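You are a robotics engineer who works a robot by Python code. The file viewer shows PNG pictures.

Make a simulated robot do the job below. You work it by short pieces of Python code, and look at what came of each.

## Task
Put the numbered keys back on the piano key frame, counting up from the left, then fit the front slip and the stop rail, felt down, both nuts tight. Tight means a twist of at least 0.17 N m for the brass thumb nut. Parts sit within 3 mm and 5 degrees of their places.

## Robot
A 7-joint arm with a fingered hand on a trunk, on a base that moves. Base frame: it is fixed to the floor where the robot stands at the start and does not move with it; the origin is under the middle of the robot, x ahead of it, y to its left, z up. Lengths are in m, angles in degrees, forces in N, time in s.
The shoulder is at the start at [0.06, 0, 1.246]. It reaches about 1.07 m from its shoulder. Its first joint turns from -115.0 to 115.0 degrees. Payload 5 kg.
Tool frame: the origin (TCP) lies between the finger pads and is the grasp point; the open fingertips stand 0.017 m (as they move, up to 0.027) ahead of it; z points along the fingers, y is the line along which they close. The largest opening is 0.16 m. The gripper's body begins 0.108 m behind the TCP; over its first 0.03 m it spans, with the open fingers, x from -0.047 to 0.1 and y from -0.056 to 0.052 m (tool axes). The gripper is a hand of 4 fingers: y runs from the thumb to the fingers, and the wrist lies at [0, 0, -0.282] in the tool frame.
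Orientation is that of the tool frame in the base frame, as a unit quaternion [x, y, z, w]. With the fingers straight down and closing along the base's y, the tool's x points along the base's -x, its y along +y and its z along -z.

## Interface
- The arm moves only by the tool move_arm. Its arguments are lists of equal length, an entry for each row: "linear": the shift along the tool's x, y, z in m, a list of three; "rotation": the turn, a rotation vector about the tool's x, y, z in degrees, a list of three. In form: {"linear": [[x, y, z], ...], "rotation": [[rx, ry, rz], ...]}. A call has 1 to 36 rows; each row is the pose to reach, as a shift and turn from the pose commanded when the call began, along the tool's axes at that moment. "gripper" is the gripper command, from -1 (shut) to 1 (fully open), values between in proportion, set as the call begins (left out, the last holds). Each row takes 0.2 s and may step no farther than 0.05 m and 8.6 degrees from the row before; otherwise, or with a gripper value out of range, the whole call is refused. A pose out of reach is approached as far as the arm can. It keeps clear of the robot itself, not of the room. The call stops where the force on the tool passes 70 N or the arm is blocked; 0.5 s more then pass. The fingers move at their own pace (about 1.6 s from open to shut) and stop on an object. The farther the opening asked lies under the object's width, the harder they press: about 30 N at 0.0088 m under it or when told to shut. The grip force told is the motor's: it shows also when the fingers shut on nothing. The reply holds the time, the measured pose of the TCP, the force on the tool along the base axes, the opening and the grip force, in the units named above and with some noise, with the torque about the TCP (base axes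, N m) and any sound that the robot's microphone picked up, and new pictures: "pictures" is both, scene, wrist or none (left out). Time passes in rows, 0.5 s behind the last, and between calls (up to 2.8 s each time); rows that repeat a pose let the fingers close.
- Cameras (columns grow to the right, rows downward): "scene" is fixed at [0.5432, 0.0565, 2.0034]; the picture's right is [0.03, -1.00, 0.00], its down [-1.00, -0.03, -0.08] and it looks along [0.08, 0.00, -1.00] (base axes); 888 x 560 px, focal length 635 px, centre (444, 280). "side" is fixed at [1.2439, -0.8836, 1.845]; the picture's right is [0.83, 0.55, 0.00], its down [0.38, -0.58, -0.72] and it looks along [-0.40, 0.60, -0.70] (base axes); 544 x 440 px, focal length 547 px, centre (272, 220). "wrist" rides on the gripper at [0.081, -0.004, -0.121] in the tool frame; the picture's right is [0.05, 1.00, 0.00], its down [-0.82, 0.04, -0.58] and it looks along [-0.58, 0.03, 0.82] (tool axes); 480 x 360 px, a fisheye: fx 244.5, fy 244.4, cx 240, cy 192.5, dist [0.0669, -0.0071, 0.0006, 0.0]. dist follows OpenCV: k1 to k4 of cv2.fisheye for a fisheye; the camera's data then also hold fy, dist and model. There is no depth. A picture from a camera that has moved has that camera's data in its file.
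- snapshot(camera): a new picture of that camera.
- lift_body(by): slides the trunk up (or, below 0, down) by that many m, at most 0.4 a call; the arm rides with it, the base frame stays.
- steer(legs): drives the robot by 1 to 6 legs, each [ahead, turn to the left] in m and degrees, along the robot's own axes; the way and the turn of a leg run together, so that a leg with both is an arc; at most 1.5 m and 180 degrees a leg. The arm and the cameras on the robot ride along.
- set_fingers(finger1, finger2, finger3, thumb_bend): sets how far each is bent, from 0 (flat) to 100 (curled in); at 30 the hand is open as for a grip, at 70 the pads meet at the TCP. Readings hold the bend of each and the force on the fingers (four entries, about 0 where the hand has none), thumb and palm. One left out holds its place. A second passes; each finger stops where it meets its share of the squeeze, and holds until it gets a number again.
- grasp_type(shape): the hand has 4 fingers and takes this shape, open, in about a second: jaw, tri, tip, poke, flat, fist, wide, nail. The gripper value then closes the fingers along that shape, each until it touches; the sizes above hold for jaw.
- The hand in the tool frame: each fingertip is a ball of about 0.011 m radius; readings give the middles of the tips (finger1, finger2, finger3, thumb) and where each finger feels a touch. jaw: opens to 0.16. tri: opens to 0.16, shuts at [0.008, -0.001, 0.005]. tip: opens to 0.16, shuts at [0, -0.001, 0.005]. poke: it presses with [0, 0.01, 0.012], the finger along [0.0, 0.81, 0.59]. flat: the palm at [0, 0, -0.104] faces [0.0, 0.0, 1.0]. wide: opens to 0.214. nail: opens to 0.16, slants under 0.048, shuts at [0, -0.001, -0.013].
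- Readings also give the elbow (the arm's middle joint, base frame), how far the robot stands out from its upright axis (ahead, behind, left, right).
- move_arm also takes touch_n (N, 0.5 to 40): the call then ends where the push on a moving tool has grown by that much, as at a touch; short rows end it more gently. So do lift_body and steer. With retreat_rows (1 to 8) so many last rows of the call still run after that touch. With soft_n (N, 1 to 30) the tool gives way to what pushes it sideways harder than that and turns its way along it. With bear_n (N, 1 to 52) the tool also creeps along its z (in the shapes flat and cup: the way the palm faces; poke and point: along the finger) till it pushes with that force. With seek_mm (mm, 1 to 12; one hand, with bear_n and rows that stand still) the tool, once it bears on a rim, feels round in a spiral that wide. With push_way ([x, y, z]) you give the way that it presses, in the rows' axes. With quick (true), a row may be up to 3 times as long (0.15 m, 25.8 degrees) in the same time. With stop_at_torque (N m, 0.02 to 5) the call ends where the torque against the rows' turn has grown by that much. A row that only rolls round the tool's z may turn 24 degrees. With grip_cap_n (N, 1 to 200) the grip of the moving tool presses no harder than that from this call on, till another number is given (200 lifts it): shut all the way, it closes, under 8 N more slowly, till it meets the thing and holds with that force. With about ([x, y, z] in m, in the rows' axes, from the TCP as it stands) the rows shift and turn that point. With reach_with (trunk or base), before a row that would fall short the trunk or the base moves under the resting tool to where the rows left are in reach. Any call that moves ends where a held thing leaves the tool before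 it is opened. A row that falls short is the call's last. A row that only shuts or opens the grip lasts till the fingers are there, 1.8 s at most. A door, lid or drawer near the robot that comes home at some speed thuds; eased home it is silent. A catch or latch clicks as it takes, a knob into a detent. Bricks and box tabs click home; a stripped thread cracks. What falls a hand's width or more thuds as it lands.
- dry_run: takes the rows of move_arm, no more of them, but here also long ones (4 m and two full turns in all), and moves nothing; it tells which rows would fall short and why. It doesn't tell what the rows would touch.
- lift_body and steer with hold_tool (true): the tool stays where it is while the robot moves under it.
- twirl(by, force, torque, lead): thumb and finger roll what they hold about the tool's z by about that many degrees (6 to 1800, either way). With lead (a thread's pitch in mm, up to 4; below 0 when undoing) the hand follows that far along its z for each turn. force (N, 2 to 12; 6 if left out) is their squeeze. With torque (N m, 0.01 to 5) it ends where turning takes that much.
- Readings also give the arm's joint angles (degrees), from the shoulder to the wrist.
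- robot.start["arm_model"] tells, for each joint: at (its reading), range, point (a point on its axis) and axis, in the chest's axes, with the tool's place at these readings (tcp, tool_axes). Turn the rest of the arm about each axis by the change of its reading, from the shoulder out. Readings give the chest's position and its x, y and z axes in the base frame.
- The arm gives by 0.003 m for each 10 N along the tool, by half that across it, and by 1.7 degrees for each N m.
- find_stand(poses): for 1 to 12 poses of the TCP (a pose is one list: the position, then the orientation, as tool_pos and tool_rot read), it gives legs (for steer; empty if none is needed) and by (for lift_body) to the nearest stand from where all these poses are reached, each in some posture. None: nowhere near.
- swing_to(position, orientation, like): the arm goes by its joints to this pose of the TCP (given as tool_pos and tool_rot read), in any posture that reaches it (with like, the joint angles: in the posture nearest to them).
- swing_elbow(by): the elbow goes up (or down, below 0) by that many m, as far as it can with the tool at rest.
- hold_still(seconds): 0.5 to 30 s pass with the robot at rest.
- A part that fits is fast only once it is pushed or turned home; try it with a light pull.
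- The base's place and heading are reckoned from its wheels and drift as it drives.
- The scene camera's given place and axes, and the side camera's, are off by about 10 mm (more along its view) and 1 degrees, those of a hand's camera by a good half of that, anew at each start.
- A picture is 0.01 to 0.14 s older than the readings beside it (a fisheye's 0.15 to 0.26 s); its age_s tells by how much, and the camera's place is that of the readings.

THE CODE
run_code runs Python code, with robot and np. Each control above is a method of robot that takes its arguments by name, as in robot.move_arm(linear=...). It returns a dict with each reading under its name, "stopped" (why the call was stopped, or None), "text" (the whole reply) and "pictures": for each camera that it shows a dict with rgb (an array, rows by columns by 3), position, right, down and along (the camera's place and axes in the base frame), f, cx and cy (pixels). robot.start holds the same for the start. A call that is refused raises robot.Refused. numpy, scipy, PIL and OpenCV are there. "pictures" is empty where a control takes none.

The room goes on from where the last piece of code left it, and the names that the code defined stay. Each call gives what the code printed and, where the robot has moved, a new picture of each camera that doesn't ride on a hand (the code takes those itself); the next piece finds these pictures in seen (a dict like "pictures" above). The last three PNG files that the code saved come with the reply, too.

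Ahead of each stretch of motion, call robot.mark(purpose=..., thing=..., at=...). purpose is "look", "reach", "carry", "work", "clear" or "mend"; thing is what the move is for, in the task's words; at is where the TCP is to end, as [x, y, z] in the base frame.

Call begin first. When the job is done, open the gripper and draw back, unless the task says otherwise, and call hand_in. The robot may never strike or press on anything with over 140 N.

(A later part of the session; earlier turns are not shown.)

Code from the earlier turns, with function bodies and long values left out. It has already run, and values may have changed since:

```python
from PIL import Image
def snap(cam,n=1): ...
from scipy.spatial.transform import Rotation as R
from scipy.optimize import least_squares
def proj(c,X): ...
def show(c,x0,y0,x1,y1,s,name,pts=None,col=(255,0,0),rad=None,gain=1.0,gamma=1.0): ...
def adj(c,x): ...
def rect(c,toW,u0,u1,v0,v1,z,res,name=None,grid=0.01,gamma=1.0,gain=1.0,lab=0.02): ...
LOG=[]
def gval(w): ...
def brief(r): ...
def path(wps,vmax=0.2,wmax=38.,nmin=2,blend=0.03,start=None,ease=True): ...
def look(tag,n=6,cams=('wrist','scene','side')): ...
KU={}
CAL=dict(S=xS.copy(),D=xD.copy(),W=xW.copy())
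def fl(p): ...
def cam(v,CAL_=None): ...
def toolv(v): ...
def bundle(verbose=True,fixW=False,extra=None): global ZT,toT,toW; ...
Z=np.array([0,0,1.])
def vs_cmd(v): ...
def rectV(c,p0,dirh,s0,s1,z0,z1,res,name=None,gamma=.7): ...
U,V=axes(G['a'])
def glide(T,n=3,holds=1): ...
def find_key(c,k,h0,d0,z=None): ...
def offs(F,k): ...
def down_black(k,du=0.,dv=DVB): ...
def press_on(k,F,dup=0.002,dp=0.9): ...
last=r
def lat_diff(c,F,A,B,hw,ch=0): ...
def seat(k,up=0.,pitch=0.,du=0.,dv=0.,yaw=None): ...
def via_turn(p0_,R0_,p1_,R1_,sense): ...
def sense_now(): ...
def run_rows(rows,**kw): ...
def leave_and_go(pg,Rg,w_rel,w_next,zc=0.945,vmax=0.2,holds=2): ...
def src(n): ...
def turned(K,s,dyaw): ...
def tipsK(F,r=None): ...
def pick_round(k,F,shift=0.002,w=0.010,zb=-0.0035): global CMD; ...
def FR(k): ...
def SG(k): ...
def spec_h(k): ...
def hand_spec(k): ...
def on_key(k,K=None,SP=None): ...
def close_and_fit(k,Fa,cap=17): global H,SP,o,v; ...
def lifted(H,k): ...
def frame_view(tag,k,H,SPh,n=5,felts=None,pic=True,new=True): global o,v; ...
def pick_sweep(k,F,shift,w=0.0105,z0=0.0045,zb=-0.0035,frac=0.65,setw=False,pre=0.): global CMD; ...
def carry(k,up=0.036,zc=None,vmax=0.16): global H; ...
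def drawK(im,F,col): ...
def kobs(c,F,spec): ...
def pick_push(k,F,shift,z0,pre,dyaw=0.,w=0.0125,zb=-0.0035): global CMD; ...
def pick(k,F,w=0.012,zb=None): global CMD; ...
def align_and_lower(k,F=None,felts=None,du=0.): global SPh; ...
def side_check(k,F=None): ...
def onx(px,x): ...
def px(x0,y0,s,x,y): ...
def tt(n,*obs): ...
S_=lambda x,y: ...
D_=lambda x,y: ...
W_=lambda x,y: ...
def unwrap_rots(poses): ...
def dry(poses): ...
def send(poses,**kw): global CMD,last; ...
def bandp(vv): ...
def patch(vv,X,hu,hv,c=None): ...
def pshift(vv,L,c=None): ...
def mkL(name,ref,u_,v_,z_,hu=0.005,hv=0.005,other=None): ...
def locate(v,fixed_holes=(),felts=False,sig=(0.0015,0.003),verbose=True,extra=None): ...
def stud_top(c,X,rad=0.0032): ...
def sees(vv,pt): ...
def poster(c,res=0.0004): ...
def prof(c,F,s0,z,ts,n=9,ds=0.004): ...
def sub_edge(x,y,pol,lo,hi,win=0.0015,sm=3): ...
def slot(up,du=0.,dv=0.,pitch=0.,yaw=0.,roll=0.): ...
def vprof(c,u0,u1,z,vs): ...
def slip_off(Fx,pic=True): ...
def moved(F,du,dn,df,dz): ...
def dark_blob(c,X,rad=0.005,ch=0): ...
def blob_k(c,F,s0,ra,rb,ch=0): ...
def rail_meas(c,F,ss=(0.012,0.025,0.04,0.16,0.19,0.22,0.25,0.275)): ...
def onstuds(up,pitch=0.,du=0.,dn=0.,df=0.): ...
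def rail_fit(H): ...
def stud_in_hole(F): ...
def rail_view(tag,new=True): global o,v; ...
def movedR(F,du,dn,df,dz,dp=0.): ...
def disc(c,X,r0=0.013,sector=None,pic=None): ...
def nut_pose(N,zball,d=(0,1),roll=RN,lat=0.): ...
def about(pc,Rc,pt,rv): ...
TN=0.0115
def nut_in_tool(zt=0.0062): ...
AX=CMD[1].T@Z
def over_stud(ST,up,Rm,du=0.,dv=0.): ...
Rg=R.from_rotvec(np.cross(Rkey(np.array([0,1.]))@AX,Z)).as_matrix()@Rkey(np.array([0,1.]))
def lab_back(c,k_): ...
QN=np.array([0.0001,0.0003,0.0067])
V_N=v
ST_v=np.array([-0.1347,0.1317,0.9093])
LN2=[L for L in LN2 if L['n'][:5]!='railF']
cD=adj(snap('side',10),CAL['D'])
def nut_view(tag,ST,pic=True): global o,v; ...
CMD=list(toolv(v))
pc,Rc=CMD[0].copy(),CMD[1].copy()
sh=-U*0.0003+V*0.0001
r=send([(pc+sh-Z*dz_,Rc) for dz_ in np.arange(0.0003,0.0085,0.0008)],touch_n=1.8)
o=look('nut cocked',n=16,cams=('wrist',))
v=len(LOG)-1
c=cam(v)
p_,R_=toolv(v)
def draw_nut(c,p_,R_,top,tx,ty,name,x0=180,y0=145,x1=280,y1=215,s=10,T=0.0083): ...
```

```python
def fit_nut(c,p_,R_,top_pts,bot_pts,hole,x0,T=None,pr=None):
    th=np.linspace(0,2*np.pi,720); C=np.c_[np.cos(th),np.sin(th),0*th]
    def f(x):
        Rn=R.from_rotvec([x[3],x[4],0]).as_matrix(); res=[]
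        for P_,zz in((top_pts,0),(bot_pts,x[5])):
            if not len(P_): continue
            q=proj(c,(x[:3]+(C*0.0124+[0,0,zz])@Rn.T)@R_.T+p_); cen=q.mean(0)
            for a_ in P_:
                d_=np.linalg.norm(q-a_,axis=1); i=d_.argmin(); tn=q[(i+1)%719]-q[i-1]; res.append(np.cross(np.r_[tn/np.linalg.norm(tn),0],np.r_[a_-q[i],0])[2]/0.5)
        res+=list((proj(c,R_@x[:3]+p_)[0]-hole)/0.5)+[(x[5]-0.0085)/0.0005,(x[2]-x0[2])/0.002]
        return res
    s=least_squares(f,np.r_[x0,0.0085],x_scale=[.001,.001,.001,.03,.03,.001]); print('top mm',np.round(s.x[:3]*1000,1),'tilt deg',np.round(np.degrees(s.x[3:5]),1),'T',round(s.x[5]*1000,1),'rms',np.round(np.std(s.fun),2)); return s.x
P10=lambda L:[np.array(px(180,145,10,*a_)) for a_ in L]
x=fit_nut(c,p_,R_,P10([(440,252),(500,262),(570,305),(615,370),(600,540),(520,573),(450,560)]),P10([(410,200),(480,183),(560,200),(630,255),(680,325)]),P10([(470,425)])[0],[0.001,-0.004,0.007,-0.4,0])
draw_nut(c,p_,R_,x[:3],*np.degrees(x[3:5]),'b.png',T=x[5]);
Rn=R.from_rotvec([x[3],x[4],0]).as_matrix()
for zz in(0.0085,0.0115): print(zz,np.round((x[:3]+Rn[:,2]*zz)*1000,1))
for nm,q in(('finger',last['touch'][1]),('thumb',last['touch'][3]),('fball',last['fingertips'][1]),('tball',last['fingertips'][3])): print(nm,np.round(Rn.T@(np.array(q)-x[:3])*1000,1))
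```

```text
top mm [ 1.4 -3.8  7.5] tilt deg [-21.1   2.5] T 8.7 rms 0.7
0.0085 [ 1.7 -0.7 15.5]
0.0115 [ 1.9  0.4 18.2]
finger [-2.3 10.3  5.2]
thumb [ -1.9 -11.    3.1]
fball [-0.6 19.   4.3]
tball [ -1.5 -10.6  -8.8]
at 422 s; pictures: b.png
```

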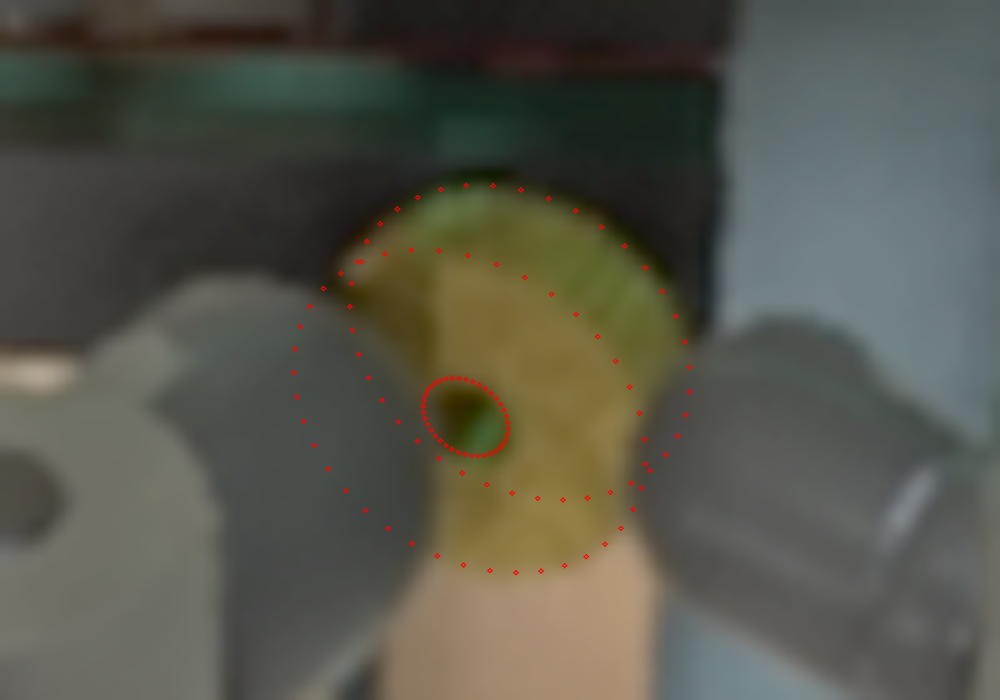

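```python
robot.mark(purpose='mend',thing='nut',at=fl(CMD[0]))
r=robot.set_fingers(thumb_bend=63); last=dict(r); print(brief(r),r['bend'],r['touch'],np.array(r['fingertips'])[[1,3]].tolist())
o=look('thumb off nut',n=12); v=len(LOG)-1; locate(v); c=cam(v); p_,R_=toolv(v)
print('stud in tool',np.round(R_.T@(toW(ST_v)-p_)*1000,1))
show(c,180,145,280,215,10,'a.png',gamma=.6)
```

```text
t=422.6 stop=None F=[0.2, 0.7, 0.4] T=[0.01, -0.02, 0.03] w=0.1153 gf=0.4 ff=[0.0, 1.2, 0.0, 0.1, 0.0, 0.1] [21.0, 67.0, 21.0, 63.0] [None, [-0.0008, 0.0095, 0.009], None, None] [[-0.0006, 0.0175, 0.0064], [0.0004, -0.0246, 0.0027]]
view 146 railB lab2 lab4 gapC pin3 rms/sig 1.05 corr mm [-0.1 -0.  -0.8] deg [-0.06  0.02 -0.03]
stud in tool [-0.2  0.7 15.6]
at 423 s; pictures: scene, side, a.png
```

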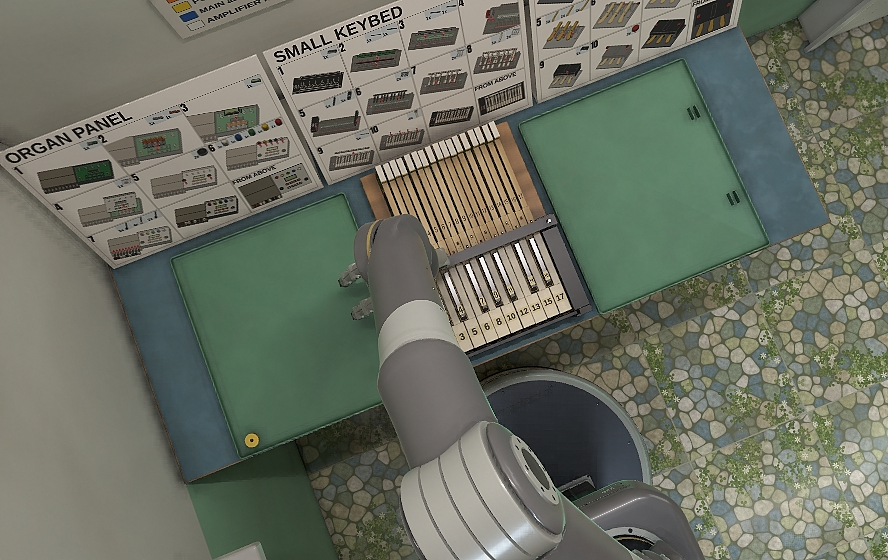

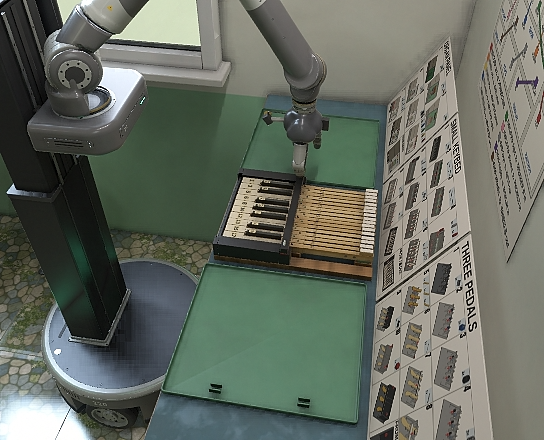

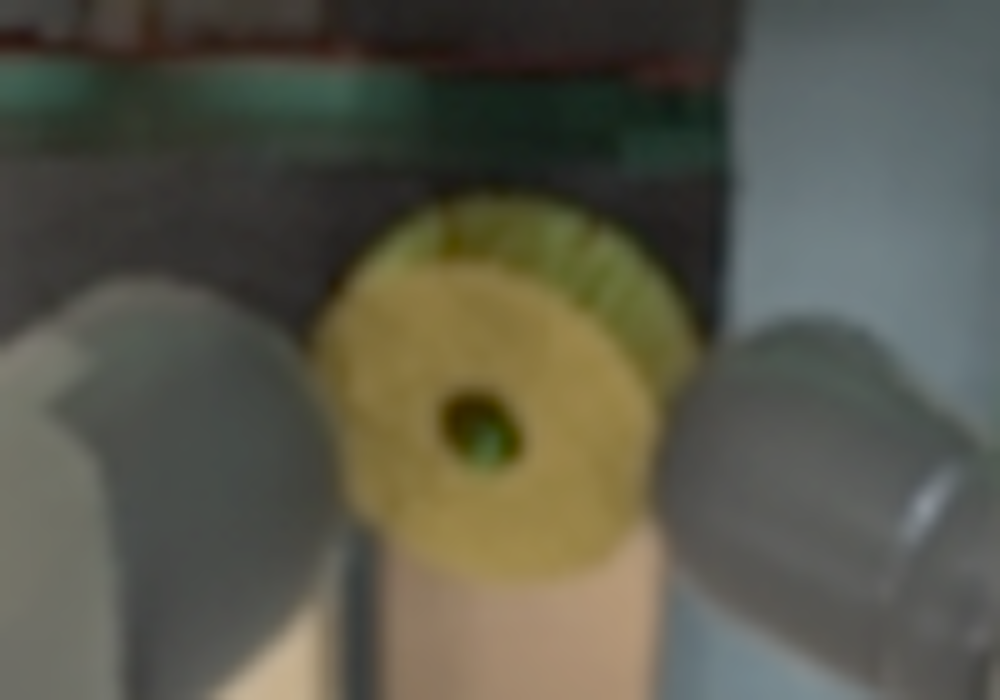

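```python
x=fit_nut(c,p_,R_,P10([(345,300),(400,268),(470,260),(540,283),(600,330),(645,400),(610,560),(530,580),(440,560),(380,525)]),P10([(420,215),(500,197),(580,212),(650,265),(692,330)]),P10([(482,430)])[0],[0.0005,-0.003,0.0085,-0.3,0])
CMD=list(toolv(v)); pc,Rc=CMD[0].copy(),CMD[1].copy()
r=send([(pc+Rc@np.array([0,0.0020*a_**0.9,0.0035*a_]),Rc) for a_ in(0.12,0.3,0.5,0.7,0.88,1.0)],touch_n=3); print(brief(r),r['bend'],r['touch'],np.array(r['fingertips'])[[1,3]].tolist())
o=look('nut rolled level',n=12); v=len(LOG)-1; locate(v); c=cam(v); p_,R_=toolv(v)
print('stud in tool',np.round(R_.T@(toW(ST_v)-p_)*1000,1))
show(c,180,145,280,215,10,'a.png',gamma=.6)
```

```text
top mm [ 0.  -2.7  8.4] tilt deg [-20.    1.5] T 8.8 rms 0.42
Traceback (most recent call last):
  File "code161", line 3, in <module>
    r=send([(pc+Rc@np.array([0,0.0020*a_**0.9,0.0035*a_]),Rc) for a_ in(0.12,0.3,0.5,0.7,0.88,1.0)],touch_n=3); print(brief(r),r['bend'],r['touch'],np.array(r['fingertips'])[[1,3]].tolist())
                                                                                                                                         ~^^^^^^^^^
KeyError: 'touch'
at 424 s; pictures: scene, side
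```

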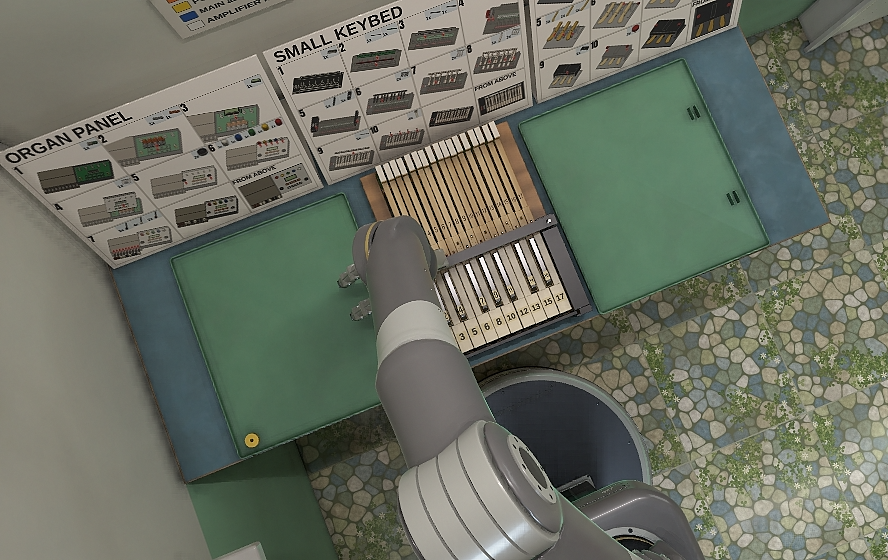

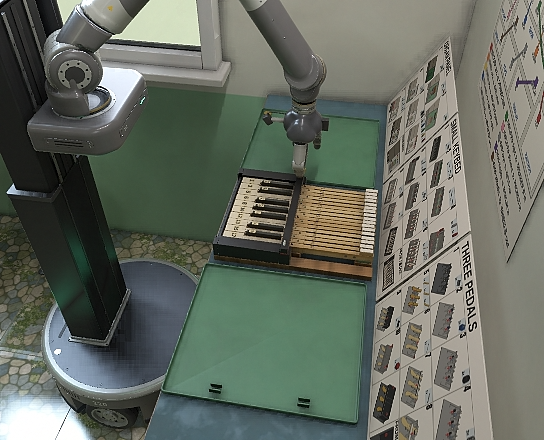

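```python
print(brief(last),last['bend'],last.get('touch'),np.array(last['fingertips'])[[1,3]].tolist())
o=look('nut rolled level',n=12); v=len(LOG)-1; locate(v); c=cam(v); p_,R_=toolv(v)
print('stud in tool',np.round(R_.T@(toW(ST_v)-p_)*1000,1))
show(c,180,145,280,215,10,'a.png',gamma=.6)
```

```text
t=424.3 stop=None F=[-0.1, 0.3, 0.2] T=[-0.01, 0.01, 0.01] w=0.1154 gf=0.0 ff=[0.1, 0.2, 0.1, 0.1, 0.2, 0.0] [21.0, 67.0, 21.0, 63.0] None [[0.0001, 0.0166, 0.0055], [0.0004, -0.0246, 0.0027]]
view 147 railB lab2 lab4 gapC chO pin3 rms/sig 0.82 corr mm [-0.6 -0.4 -0.7] deg [-0.06  0.03 -0.02]
stud in tool [-0.5 -1.5 12.7]
at 424 s; pictures: a.png
```

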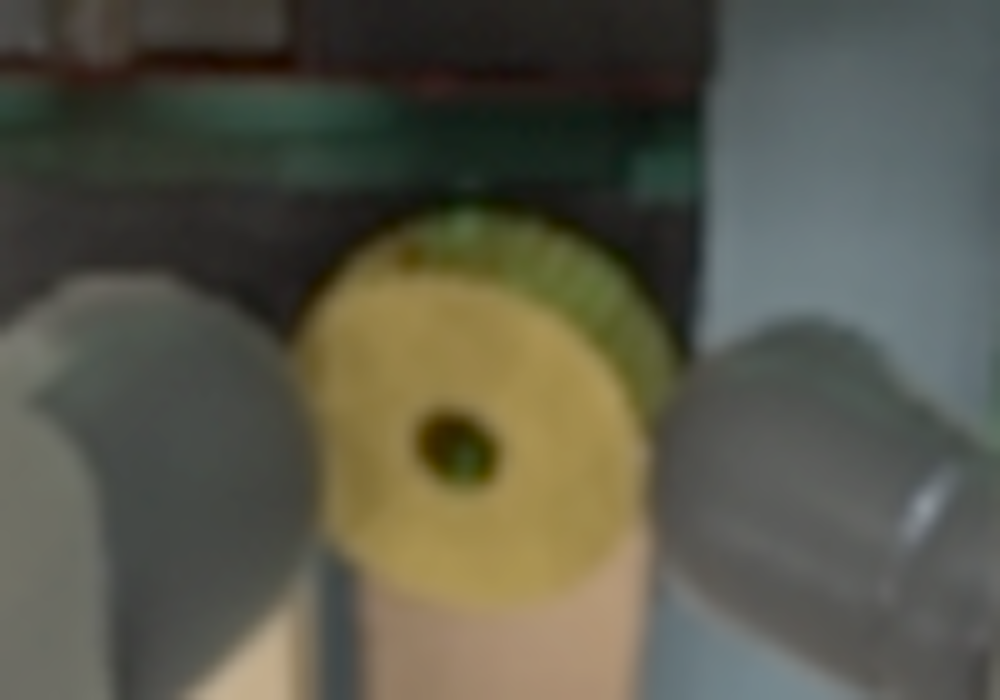

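```python
import inspect
o=look('nutc',n=10); v=len(LOG)-1; locate(v); p_,R_=toolv(v)
print(toT(p_), np.round(np.array([U,V,Z])@R_,3))
c=cam(v)
show(c,170,120,310,240,7,'a.png',gamma=.7)
show(c,0,0,480,360,2,'b.png',gamma=.8)
cs=adj(snap('side',8),CAL['D']); q=proj(cs,toW(np.array([-0.1342,0.132,0.9093])))[0]; print(q)
show(cs,int(q[0])-40,int(q[1])-40,int(q[0])+40,int(q[1])+30,11,'c.png',gamma=.8)
```

```text
view 148 railB lab2 lab4 gapC chO pin3 rms/sig 0.84 corr mm [-0.6 -0.4 -0.7] deg [-0.06  0.03 -0.02]
[-0.1362  0.1312  0.922 ] [[-0.004 -1.     0.001]
 [-1.     0.004 -0.003]
 [ 0.003 -0.001 -1.   ]]
[300.2818 169.8603]
at 424 s; pictures: a.png, b.png, c.png
```

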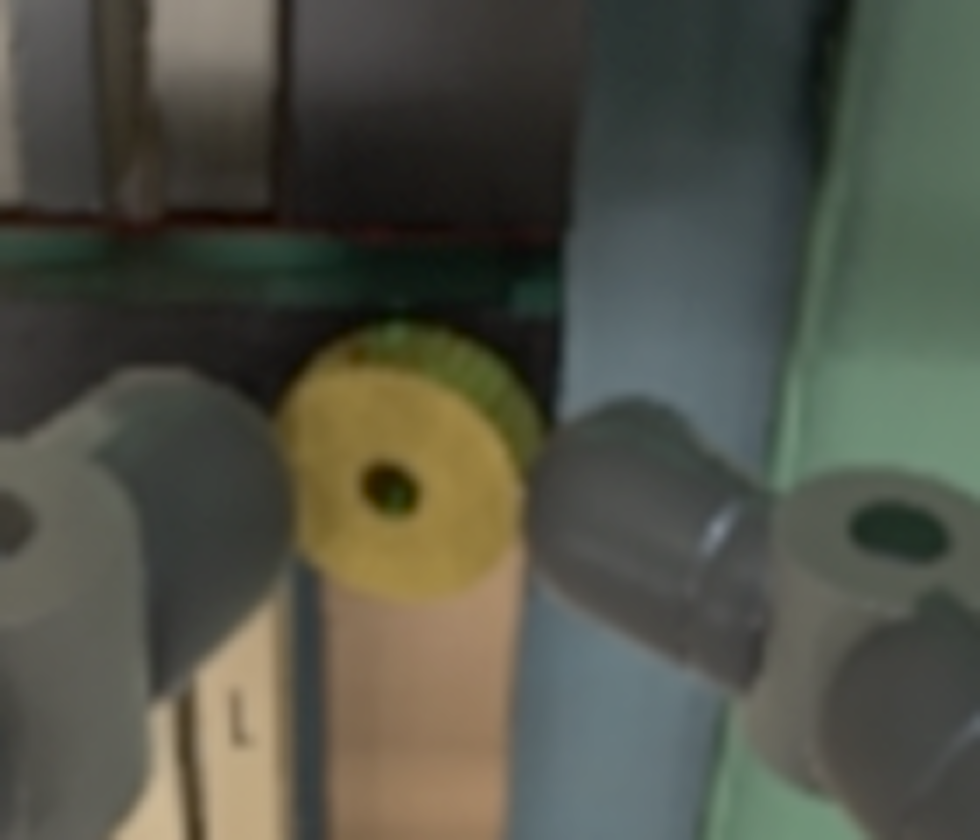

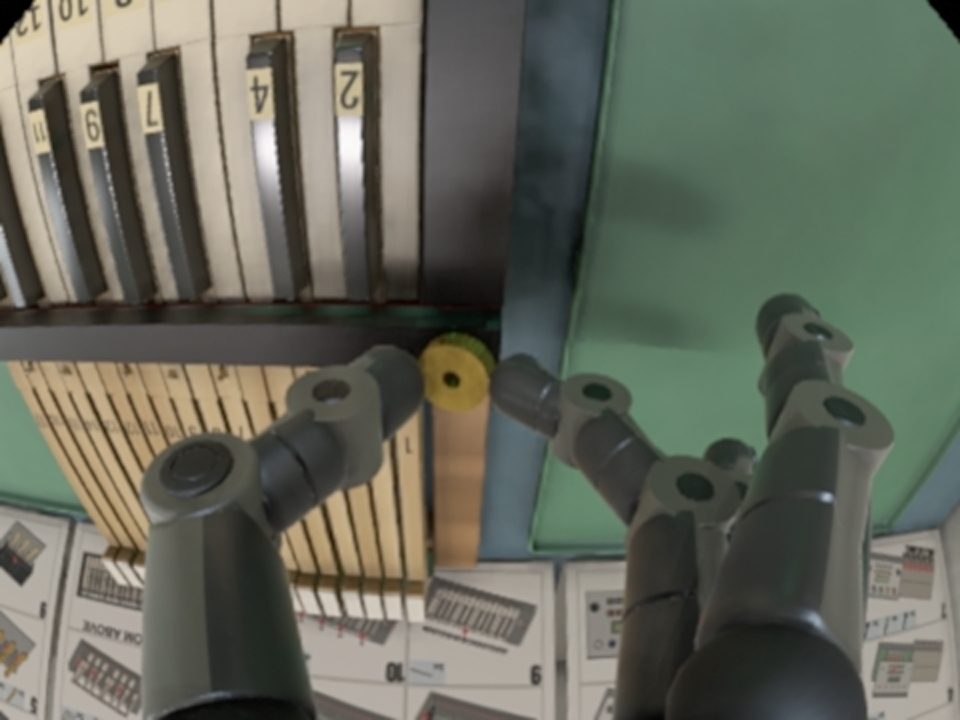

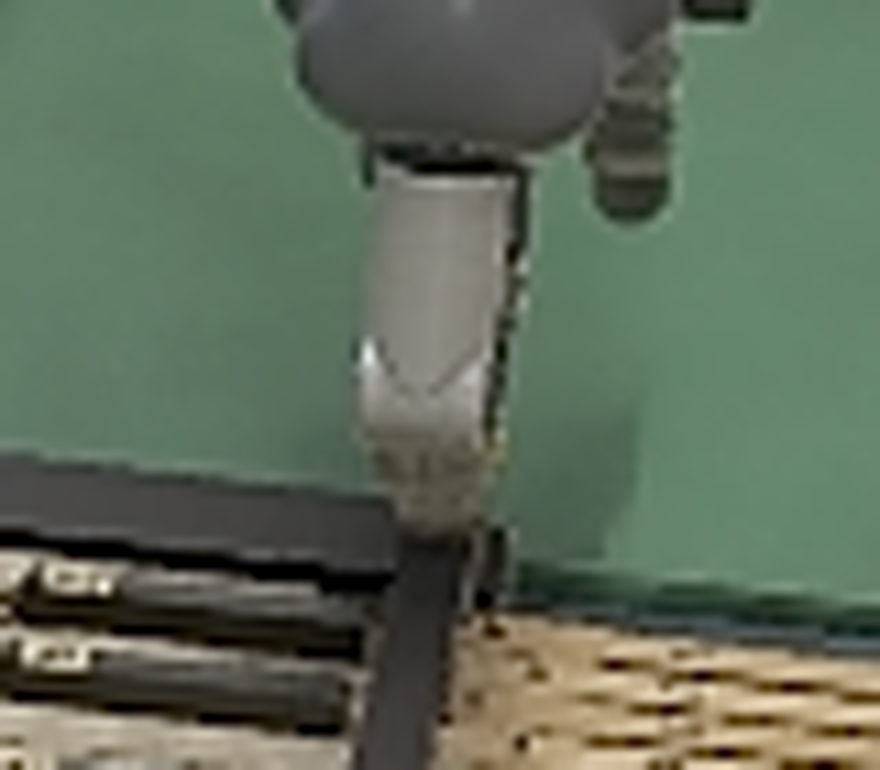

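```python
from scipy.ndimage import map_coordinates
def nut_edges(c,Cw,Aw,zz,angs,rr=0.0124,span=2.2,ch=None):
    """edge points near the circle (centre Cw, axis Aw up, offset zz down), base frame"""
    e1=np.cross(V,Aw); e1/=np.linalg.norm(e1); e2=np.cross(Aw,e1); out=[]
    im=c['rgb'].astype(float); I=ch(im) if ch else im.mean(2)
    for a in np.radians(angs):
        f=lambda a:proj(c,Cw-Aw*zz+rr*(np.cos(a)*e1+np.sin(a)*e2))[0]
        q=f(a); t=f(a+.01)-f(a-.01); t/=np.linalg.norm(t); n=np.array([t[1],-t[0]])
        if n@(q-proj(c,Cw-Aw*zz)[0])<0: n=-n
        s=np.linspace(-span,span,45); P=q[None]+s[:,None]*n
        g=sum(map_coordinates(I,[(P+t*k)[:,1],(P+t*k)[:,0]],order=3) for k in(-.7,0,.7))/3; d=np.abs(np.gradient(g,s)); i=d[2:-2].argmax()+2
        out.append((np.degrees(a),P[i],d[i],s[i]))
    return out
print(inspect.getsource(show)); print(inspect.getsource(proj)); print(P10)
draw_nut(c,p_,R_,(0,-0.0045,0.0055),-16,0,'a.png')
show(c,180,145,280,215,10,'b.png',gamma=.7)
```

```text
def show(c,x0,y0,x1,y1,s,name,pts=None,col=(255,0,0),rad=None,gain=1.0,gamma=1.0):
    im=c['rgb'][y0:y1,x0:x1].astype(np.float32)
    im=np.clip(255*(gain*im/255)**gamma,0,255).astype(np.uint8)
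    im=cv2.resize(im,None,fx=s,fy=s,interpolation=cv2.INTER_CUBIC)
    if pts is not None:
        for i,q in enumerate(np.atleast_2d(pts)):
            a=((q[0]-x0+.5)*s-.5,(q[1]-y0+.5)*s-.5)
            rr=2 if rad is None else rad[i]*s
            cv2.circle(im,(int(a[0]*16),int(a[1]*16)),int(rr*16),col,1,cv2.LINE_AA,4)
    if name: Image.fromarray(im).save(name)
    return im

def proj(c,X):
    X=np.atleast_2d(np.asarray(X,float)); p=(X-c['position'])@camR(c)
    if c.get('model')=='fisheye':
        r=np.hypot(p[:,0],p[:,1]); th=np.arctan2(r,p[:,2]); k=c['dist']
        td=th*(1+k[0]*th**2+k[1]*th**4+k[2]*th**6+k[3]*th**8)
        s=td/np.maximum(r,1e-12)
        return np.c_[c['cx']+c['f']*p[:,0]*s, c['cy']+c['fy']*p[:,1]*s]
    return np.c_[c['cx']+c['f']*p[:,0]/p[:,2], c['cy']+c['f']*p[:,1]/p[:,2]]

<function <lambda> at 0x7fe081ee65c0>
at 424 s; pictures: a.png, b.png
```

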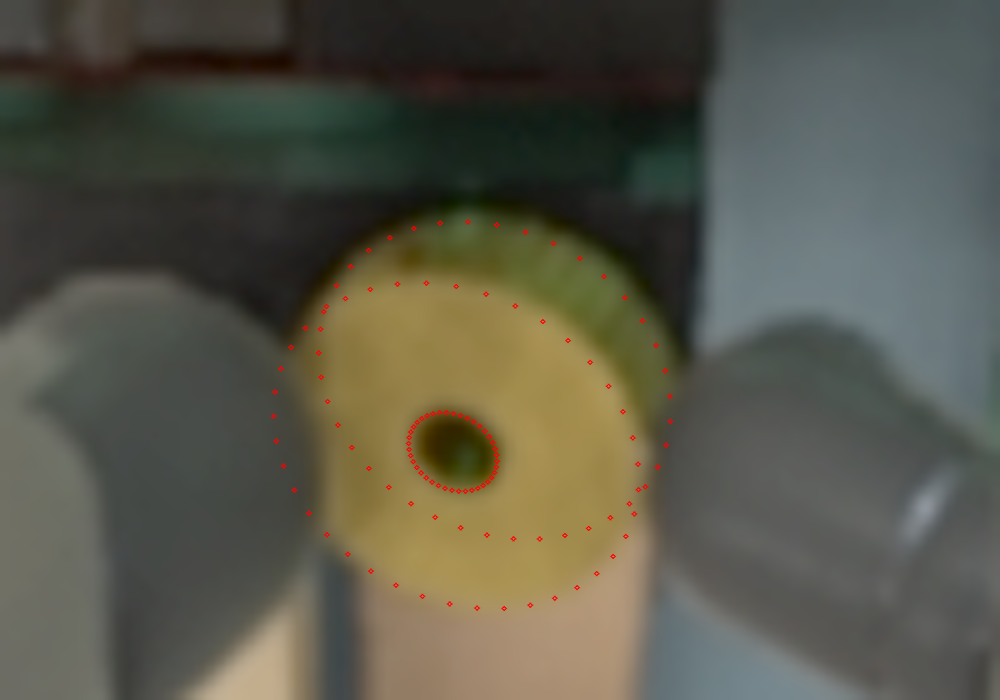

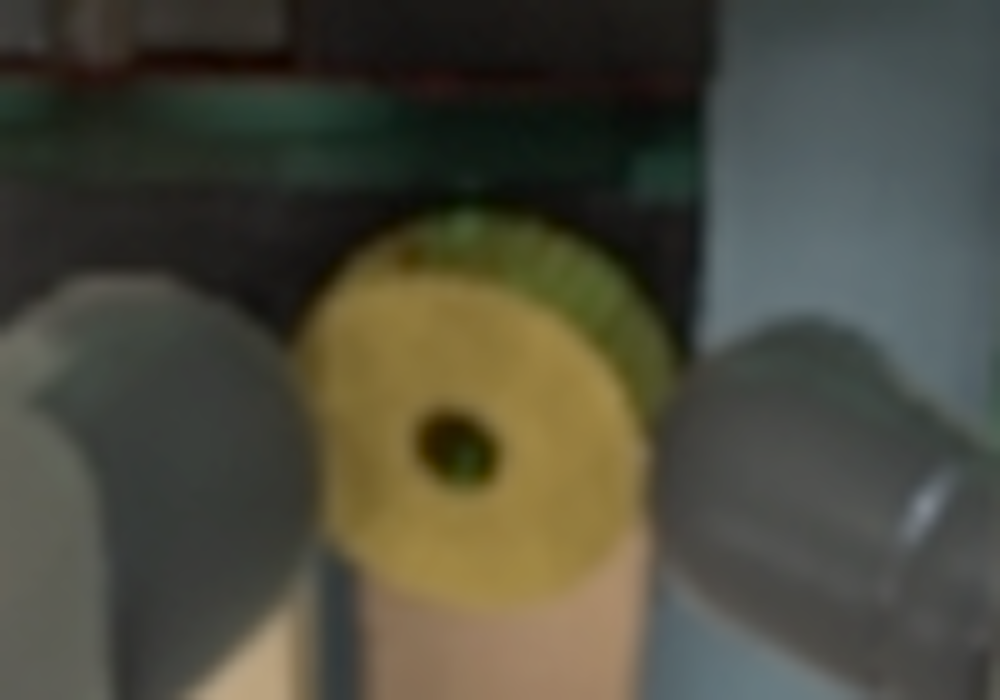

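```python
ims=[]
for i in range(140,149):
    r_=LOG[i]['r']; print(i,LOG[i]['tag'],r_['time_s'],r_['bend'],r_['finger forces'],r_['contact_force'],np.round(np.array(r_['fingertips'])[[1,3]]*1000,1).tolist(),np.round(toT(toolv(i)[0])*1000,1))
    ims.append(show(cam(i),190,145,285,215,4,None,gamma=.7))
Image.fromarray(np.vstack([np.hstack(ims[k:k+3]) for k in(0,3,6)])).save('a.png')
tp=[(330,300),(380,274),(450,274),(520,292),(580,330),(625,395),(645,460),(635,530),(595,578),(540,605),(480,607),(420,596),(370,572),(335,545)]
bp=[(345,262),(400,222),(470,206),(540,217),(610,257),(660,315),(682,370)]
print(P10([(457,451)]))
x=fit_nut(c,p_,R_,P10(tp),P10(bp),P10([(457,451)])[0],[0,-0.0045,0.0055,-.28,0])
```

```text
140 round nut 411.8 [1.0, 62.0, 2.0, 62.0] [0.0, 0.0, 0.0, 0.1, 1.0, 0.1] [-0.2, 0.2, 1.5] [[0.5, 25.8, 5.7], [-0.1, -27.3, 3.8]] [-352.   -19.6  843.8]
141 closed on nut 414.0 [9.0, 66.0, 12.0, 65.0] [0.1, 8.7, 0.0, 0.0, 10.0, 0.0] [0.4, -0.8, 2.0] [[0.9, 19.0, 5.9], [-0.3, -21.9, 4.3]] [-351.1  -20.8  842.9]
142 nut over left stud 418.3 [21.0, 65.0, 21.0, 65.0] [0.0, 4.2, 0.0, 0.0, 3.9, 0.0] [-0.1, -0.1, -0.1] [[0.1, 19.8, 6.1], [-0.3, -21.9, 4.3]] [-135.2  132.2  940.4]
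143 nut just over left stud 419.7 [21.0, 65.0, 21.0, 65.0] [0.0, 4.2, 0.0, 0.0, 3.9, 0.1] [-0.1, 0.5, -0.9] [[0.1, 19.8, 6.1], [-0.3, -21.9, 4.3]] [-134.   131.6  927.8]
144 nut on left stud 421.7 [22.0, 67.0, 21.0, 67.0] [0.0, 2.9, 0.0, 0.0, 1.4, 0.1] [-0.5, 2.5, 0.8] [[0.8, 15.5, 4.7], [-0.4, -16.8, 3.2]] [-134.7  131.6  925.2]
145 nut cocked 421.7 [22.0, 67.0, 21.0, 67.0] [0.0, 2.9, 0.0, 0.0, 1.4, 0.1] [-0.5, 2.5, 0.8] [[0.8, 15.5, 4.7], [-0.4, -16.8, 3.2]] [-134.7  131.6  925.1]
146 thumb off nut 422.6 [21.0, 67.0, 21.0, 63.0] [0.0, 1.2, 0.0, 0.1, 0.0, 0.1] [0.2, 0.7, 0.4] [[-0.6, 17.5, 6.4], [0.4, -24.6, 2.7]] [-134.1  131.5  924.9]
147 nut rolled level 424.3 [21.0, 67.0, 21.0, 63.0] [0.1, 0.2, 0.1, 0.1, 0.2, 0.0] [-0.1, 0.3, 0.2] [[0.1, 16.6, 5.5], [0.4, -24.6, 2.7]] [-136.2  131.2  922. ]
148 nutc 424.3 [21.0, 67.0, 21.0, 63.0] [0.1, 0.2, 0.1, 0.1, 0.2, 0.0] [-0.1, 0.3, 0.2] [[0.1, 16.6, 5.5], [0.4, -24.6, 2.7]] [-136.2  131.2  922. ]
[array([225.25, 189.65])]
top mm [ 2.3 -4.2  2.7] tilt deg [-15.5  -1.4] T 9.0 rms 0.48
at 424 s; pictures: a.png
```

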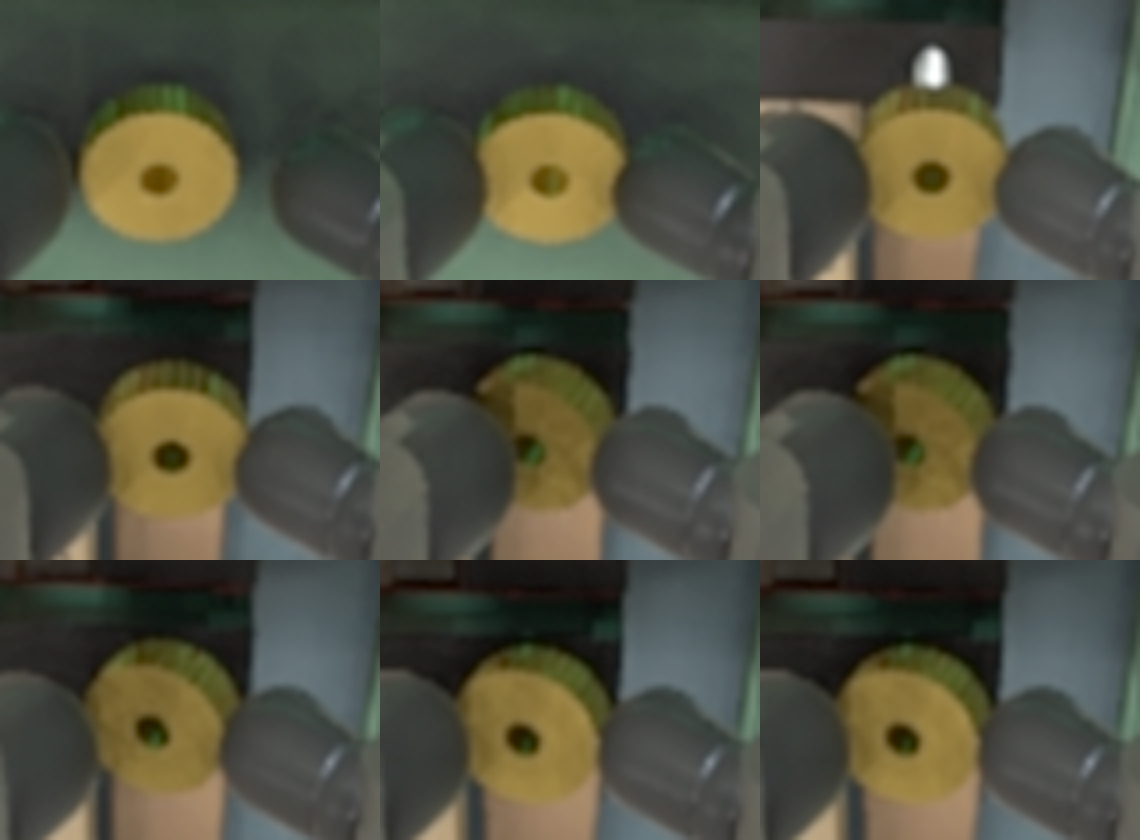

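```python
M3=np.array([U,V,Z])
A0=-(R_@R.from_rotvec([-15.5,-1.0,0],degrees=True).as_matrix()[:,2]); T0=p_+R_@np.array([-0.0003,-0.0042,0.0064]); MID=T0-0.0043*A0
PIV=T0-0.0097*A0
print('axis',np.round(M3@A0,3),'top',np.round(toT(T0),4),'mid',np.round(toT(MID),4),'pivot',np.round(toT(PIV),4))
def Ryaw(yaw,A=Z):
    R0=np.c_[-V,-U,-Z]@R.from_rotvec([0,0,yaw],degrees=True).as_matrix(); ax=np.cross(Z,A); n=np.linalg.norm(ax)
    return (R.from_rotvec(ax/n*np.arcsin(n)).as_matrix() if n>1e-9 else np.eye(3))@R0
PIN=np.array([0,-0.0008,0.0048])
CMD=list(toolv(v))
Ah=Z+0.35*(A0-Z); Ah/=np.linalg.norm(Ah)
R1=Ryaw(50,Ah); R2=Ryaw(90,A0)
rows=[(CMD[0].copy(),CMD[1].copy())]*2+path([(MID+0.004*Z-R1@PIN,R1),(MID-R2@PIN,R2)],wmax=36)+[(MID-R2@PIN,R2)]
print(len(rows)); dry(rows)
for p,Rm in rows[::2]:
    th=toT(p+Rm@np.array([0,-0.031,0.019])); fi=toT(p+Rm@np.array([0,0.029,0.018])); print(np.round(th*1000,1),np.round(fi*1000,1))
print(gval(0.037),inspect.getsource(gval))
```

```text
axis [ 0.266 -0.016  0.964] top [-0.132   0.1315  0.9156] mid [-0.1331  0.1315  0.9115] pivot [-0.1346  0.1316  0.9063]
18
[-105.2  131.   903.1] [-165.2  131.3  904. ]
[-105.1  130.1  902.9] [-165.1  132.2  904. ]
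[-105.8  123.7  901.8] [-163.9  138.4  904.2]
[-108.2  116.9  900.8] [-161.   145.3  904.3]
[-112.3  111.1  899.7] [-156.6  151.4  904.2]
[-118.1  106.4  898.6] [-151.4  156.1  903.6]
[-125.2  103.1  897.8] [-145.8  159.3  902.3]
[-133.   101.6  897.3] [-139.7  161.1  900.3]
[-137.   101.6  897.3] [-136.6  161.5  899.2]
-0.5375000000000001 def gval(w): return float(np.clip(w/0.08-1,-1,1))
at 424 s; pictures: scene, side
```

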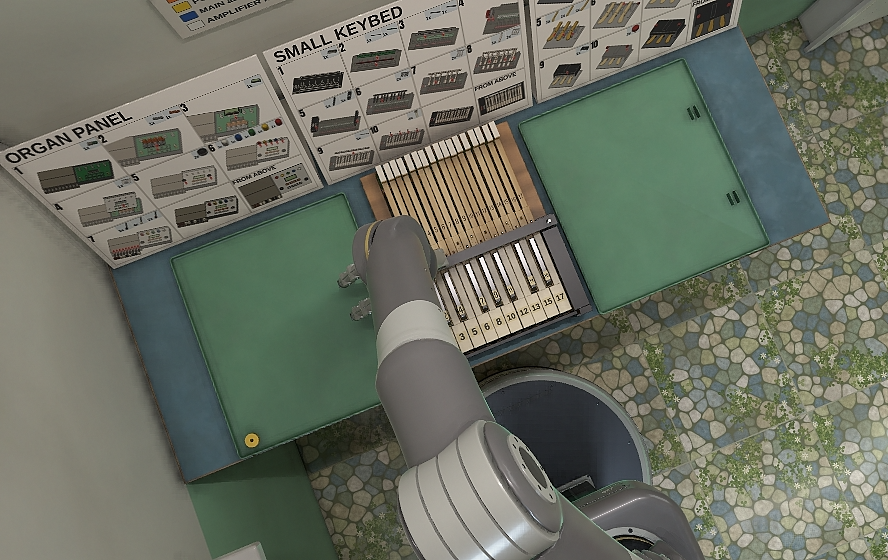

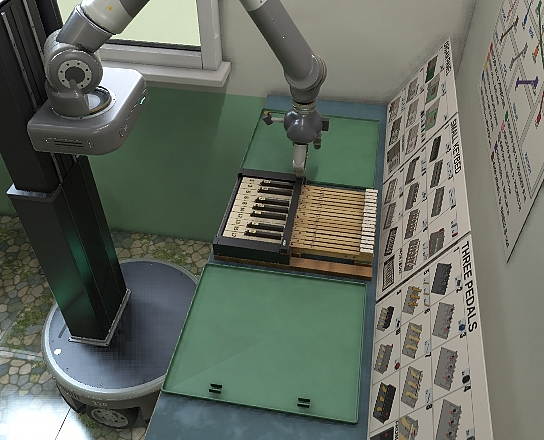

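```python
print(dry(rows))
robot.mark(purpose='mend',thing='first thumb nut',at=[float(a) for a in rows[-1][0]])
r=send(rows,gripper=gval(0.037)); print(brief(r),r['shape'],r['bend'],r['fingertips'],r['joint angles'])
o=look('round cocked nut',n=8); v=len(LOG)-1; locate(v); p_,R_=toolv(v); c=cam(v)
print(np.round(toT(p_),4),np.round(toT(rows[-1][0]),4))
Tt=R_.T@(T0-p_); At=R_.T@A0; print(np.round(Tt*1000,1),np.round(At,3))
draw_nut(c,p_,R_,Tt,0,0,'a.png',190,145,290,215)
show(c,0,0,480,360,2,'b.png',gamma=.8)
```

```text
every row is in reach
fingertips at the last pose, as now bent (base frame): [[0.74, 0.189, 0.924], [0.673, 0.129, 0.91], [0.763, 0.136, 0.908], [0.635, 0.112, 0.912]]
t=428.4 stop=None F=[0.2, -0.7, 0.3] T=[0.01, -0.02, 0.0] w=0.0371 gf=0.1 ff=[0.0, 0.1, 0.0, 0.0, 0.1, 0.1] tip [2.0, 61.0, 1.0, 61.0] [[0.0295, 0.1247, -0.0156], [-0.0001, 0.029, 0.0071], [-0.0298, 0.1246, -0.0155], [0.0002, -0.0306, 0.0041]] [-26.1, 45.0, -27.9, 109.7, 45.4, 48.8, -54.2]
view 149 num7 chO rms/sig 0.13 corr mm [ 0.2  0.1 -1.4] deg [-0.02  0.04  0.05]
[-0.1323  0.1344  0.916 ] [-0.1318  0.1323  0.9161]
[-0.4 -3.   0.3] [ 0.003  0.    -1.   ]
at 428 s; pictures: scene, side, a.png, b.png
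```

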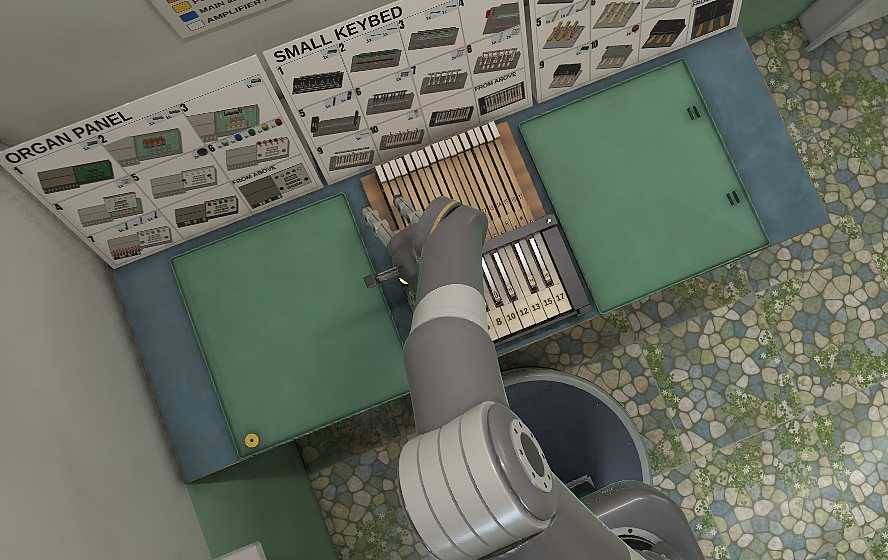

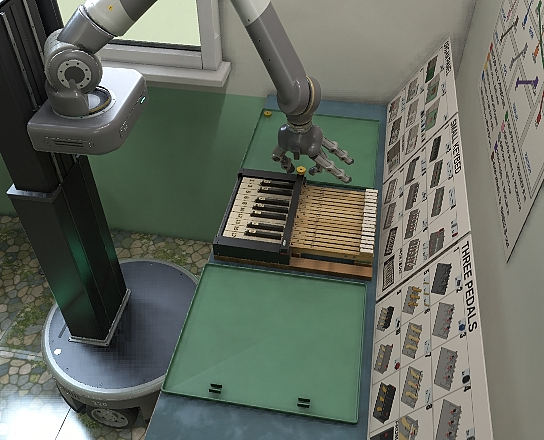

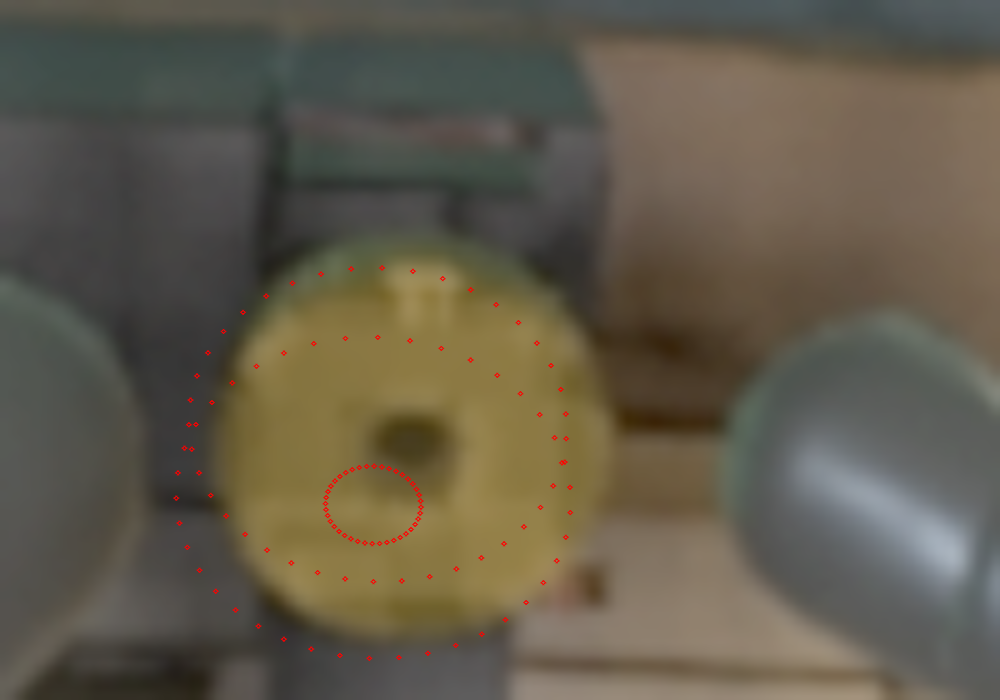

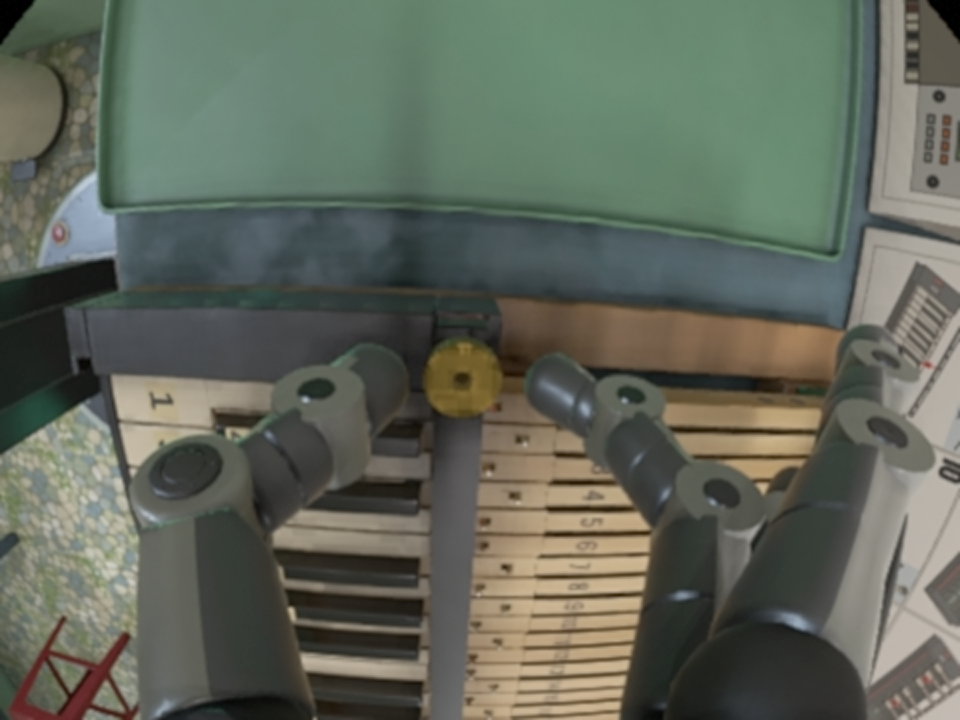

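```python
o=look('nut free',n=16); v=len(LOG)-1; locate(v); p_,R_=toolv(v); c=cam(v)
im=show(c,200,155,262,217,14,None,gain=1.5,gamma=.9); Image.fromarray(im).save('a.png')
cs=adj(snap('side',16),CAL['D']); q=proj(cs,toW(np.array([-0.1342,0.132,0.9093])))[0]
def ring(cen,A,rr,n=24):
    e1=np.cross(V,A); e1/=np.linalg.norm(e1); e2=np.cross(A,e1); th=np.linspace(0,2*np.pi,n,endpoint=False); return cen+rr*(np.outer(np.cos(th),e1)+np.outer(np.sin(th),e2))
show(cs,int(q[0])-20,int(q[1])-18,int(q[0])+20,int(q[1])+18,22,'b.png',gamma=.8)
Tl=toW(np.array([-0.1347,0.1317,0.9156]))
show(c,200,155,262,217,14,'c.png',gain=1.5,pts=proj(c,np.r_[ring(Tl,Z,0.0124),ring(Tl-0.009*Z,Z,0.0124),ring(Tl,Z,0.003)]))
```

```text
view 150 num7 chO rms/sig 0.14 corr mm [ 0.2  0.1 -1.4] deg [-0.02  0.04  0.05]
at 428 s; pictures: a.png, b.png, c.png
```

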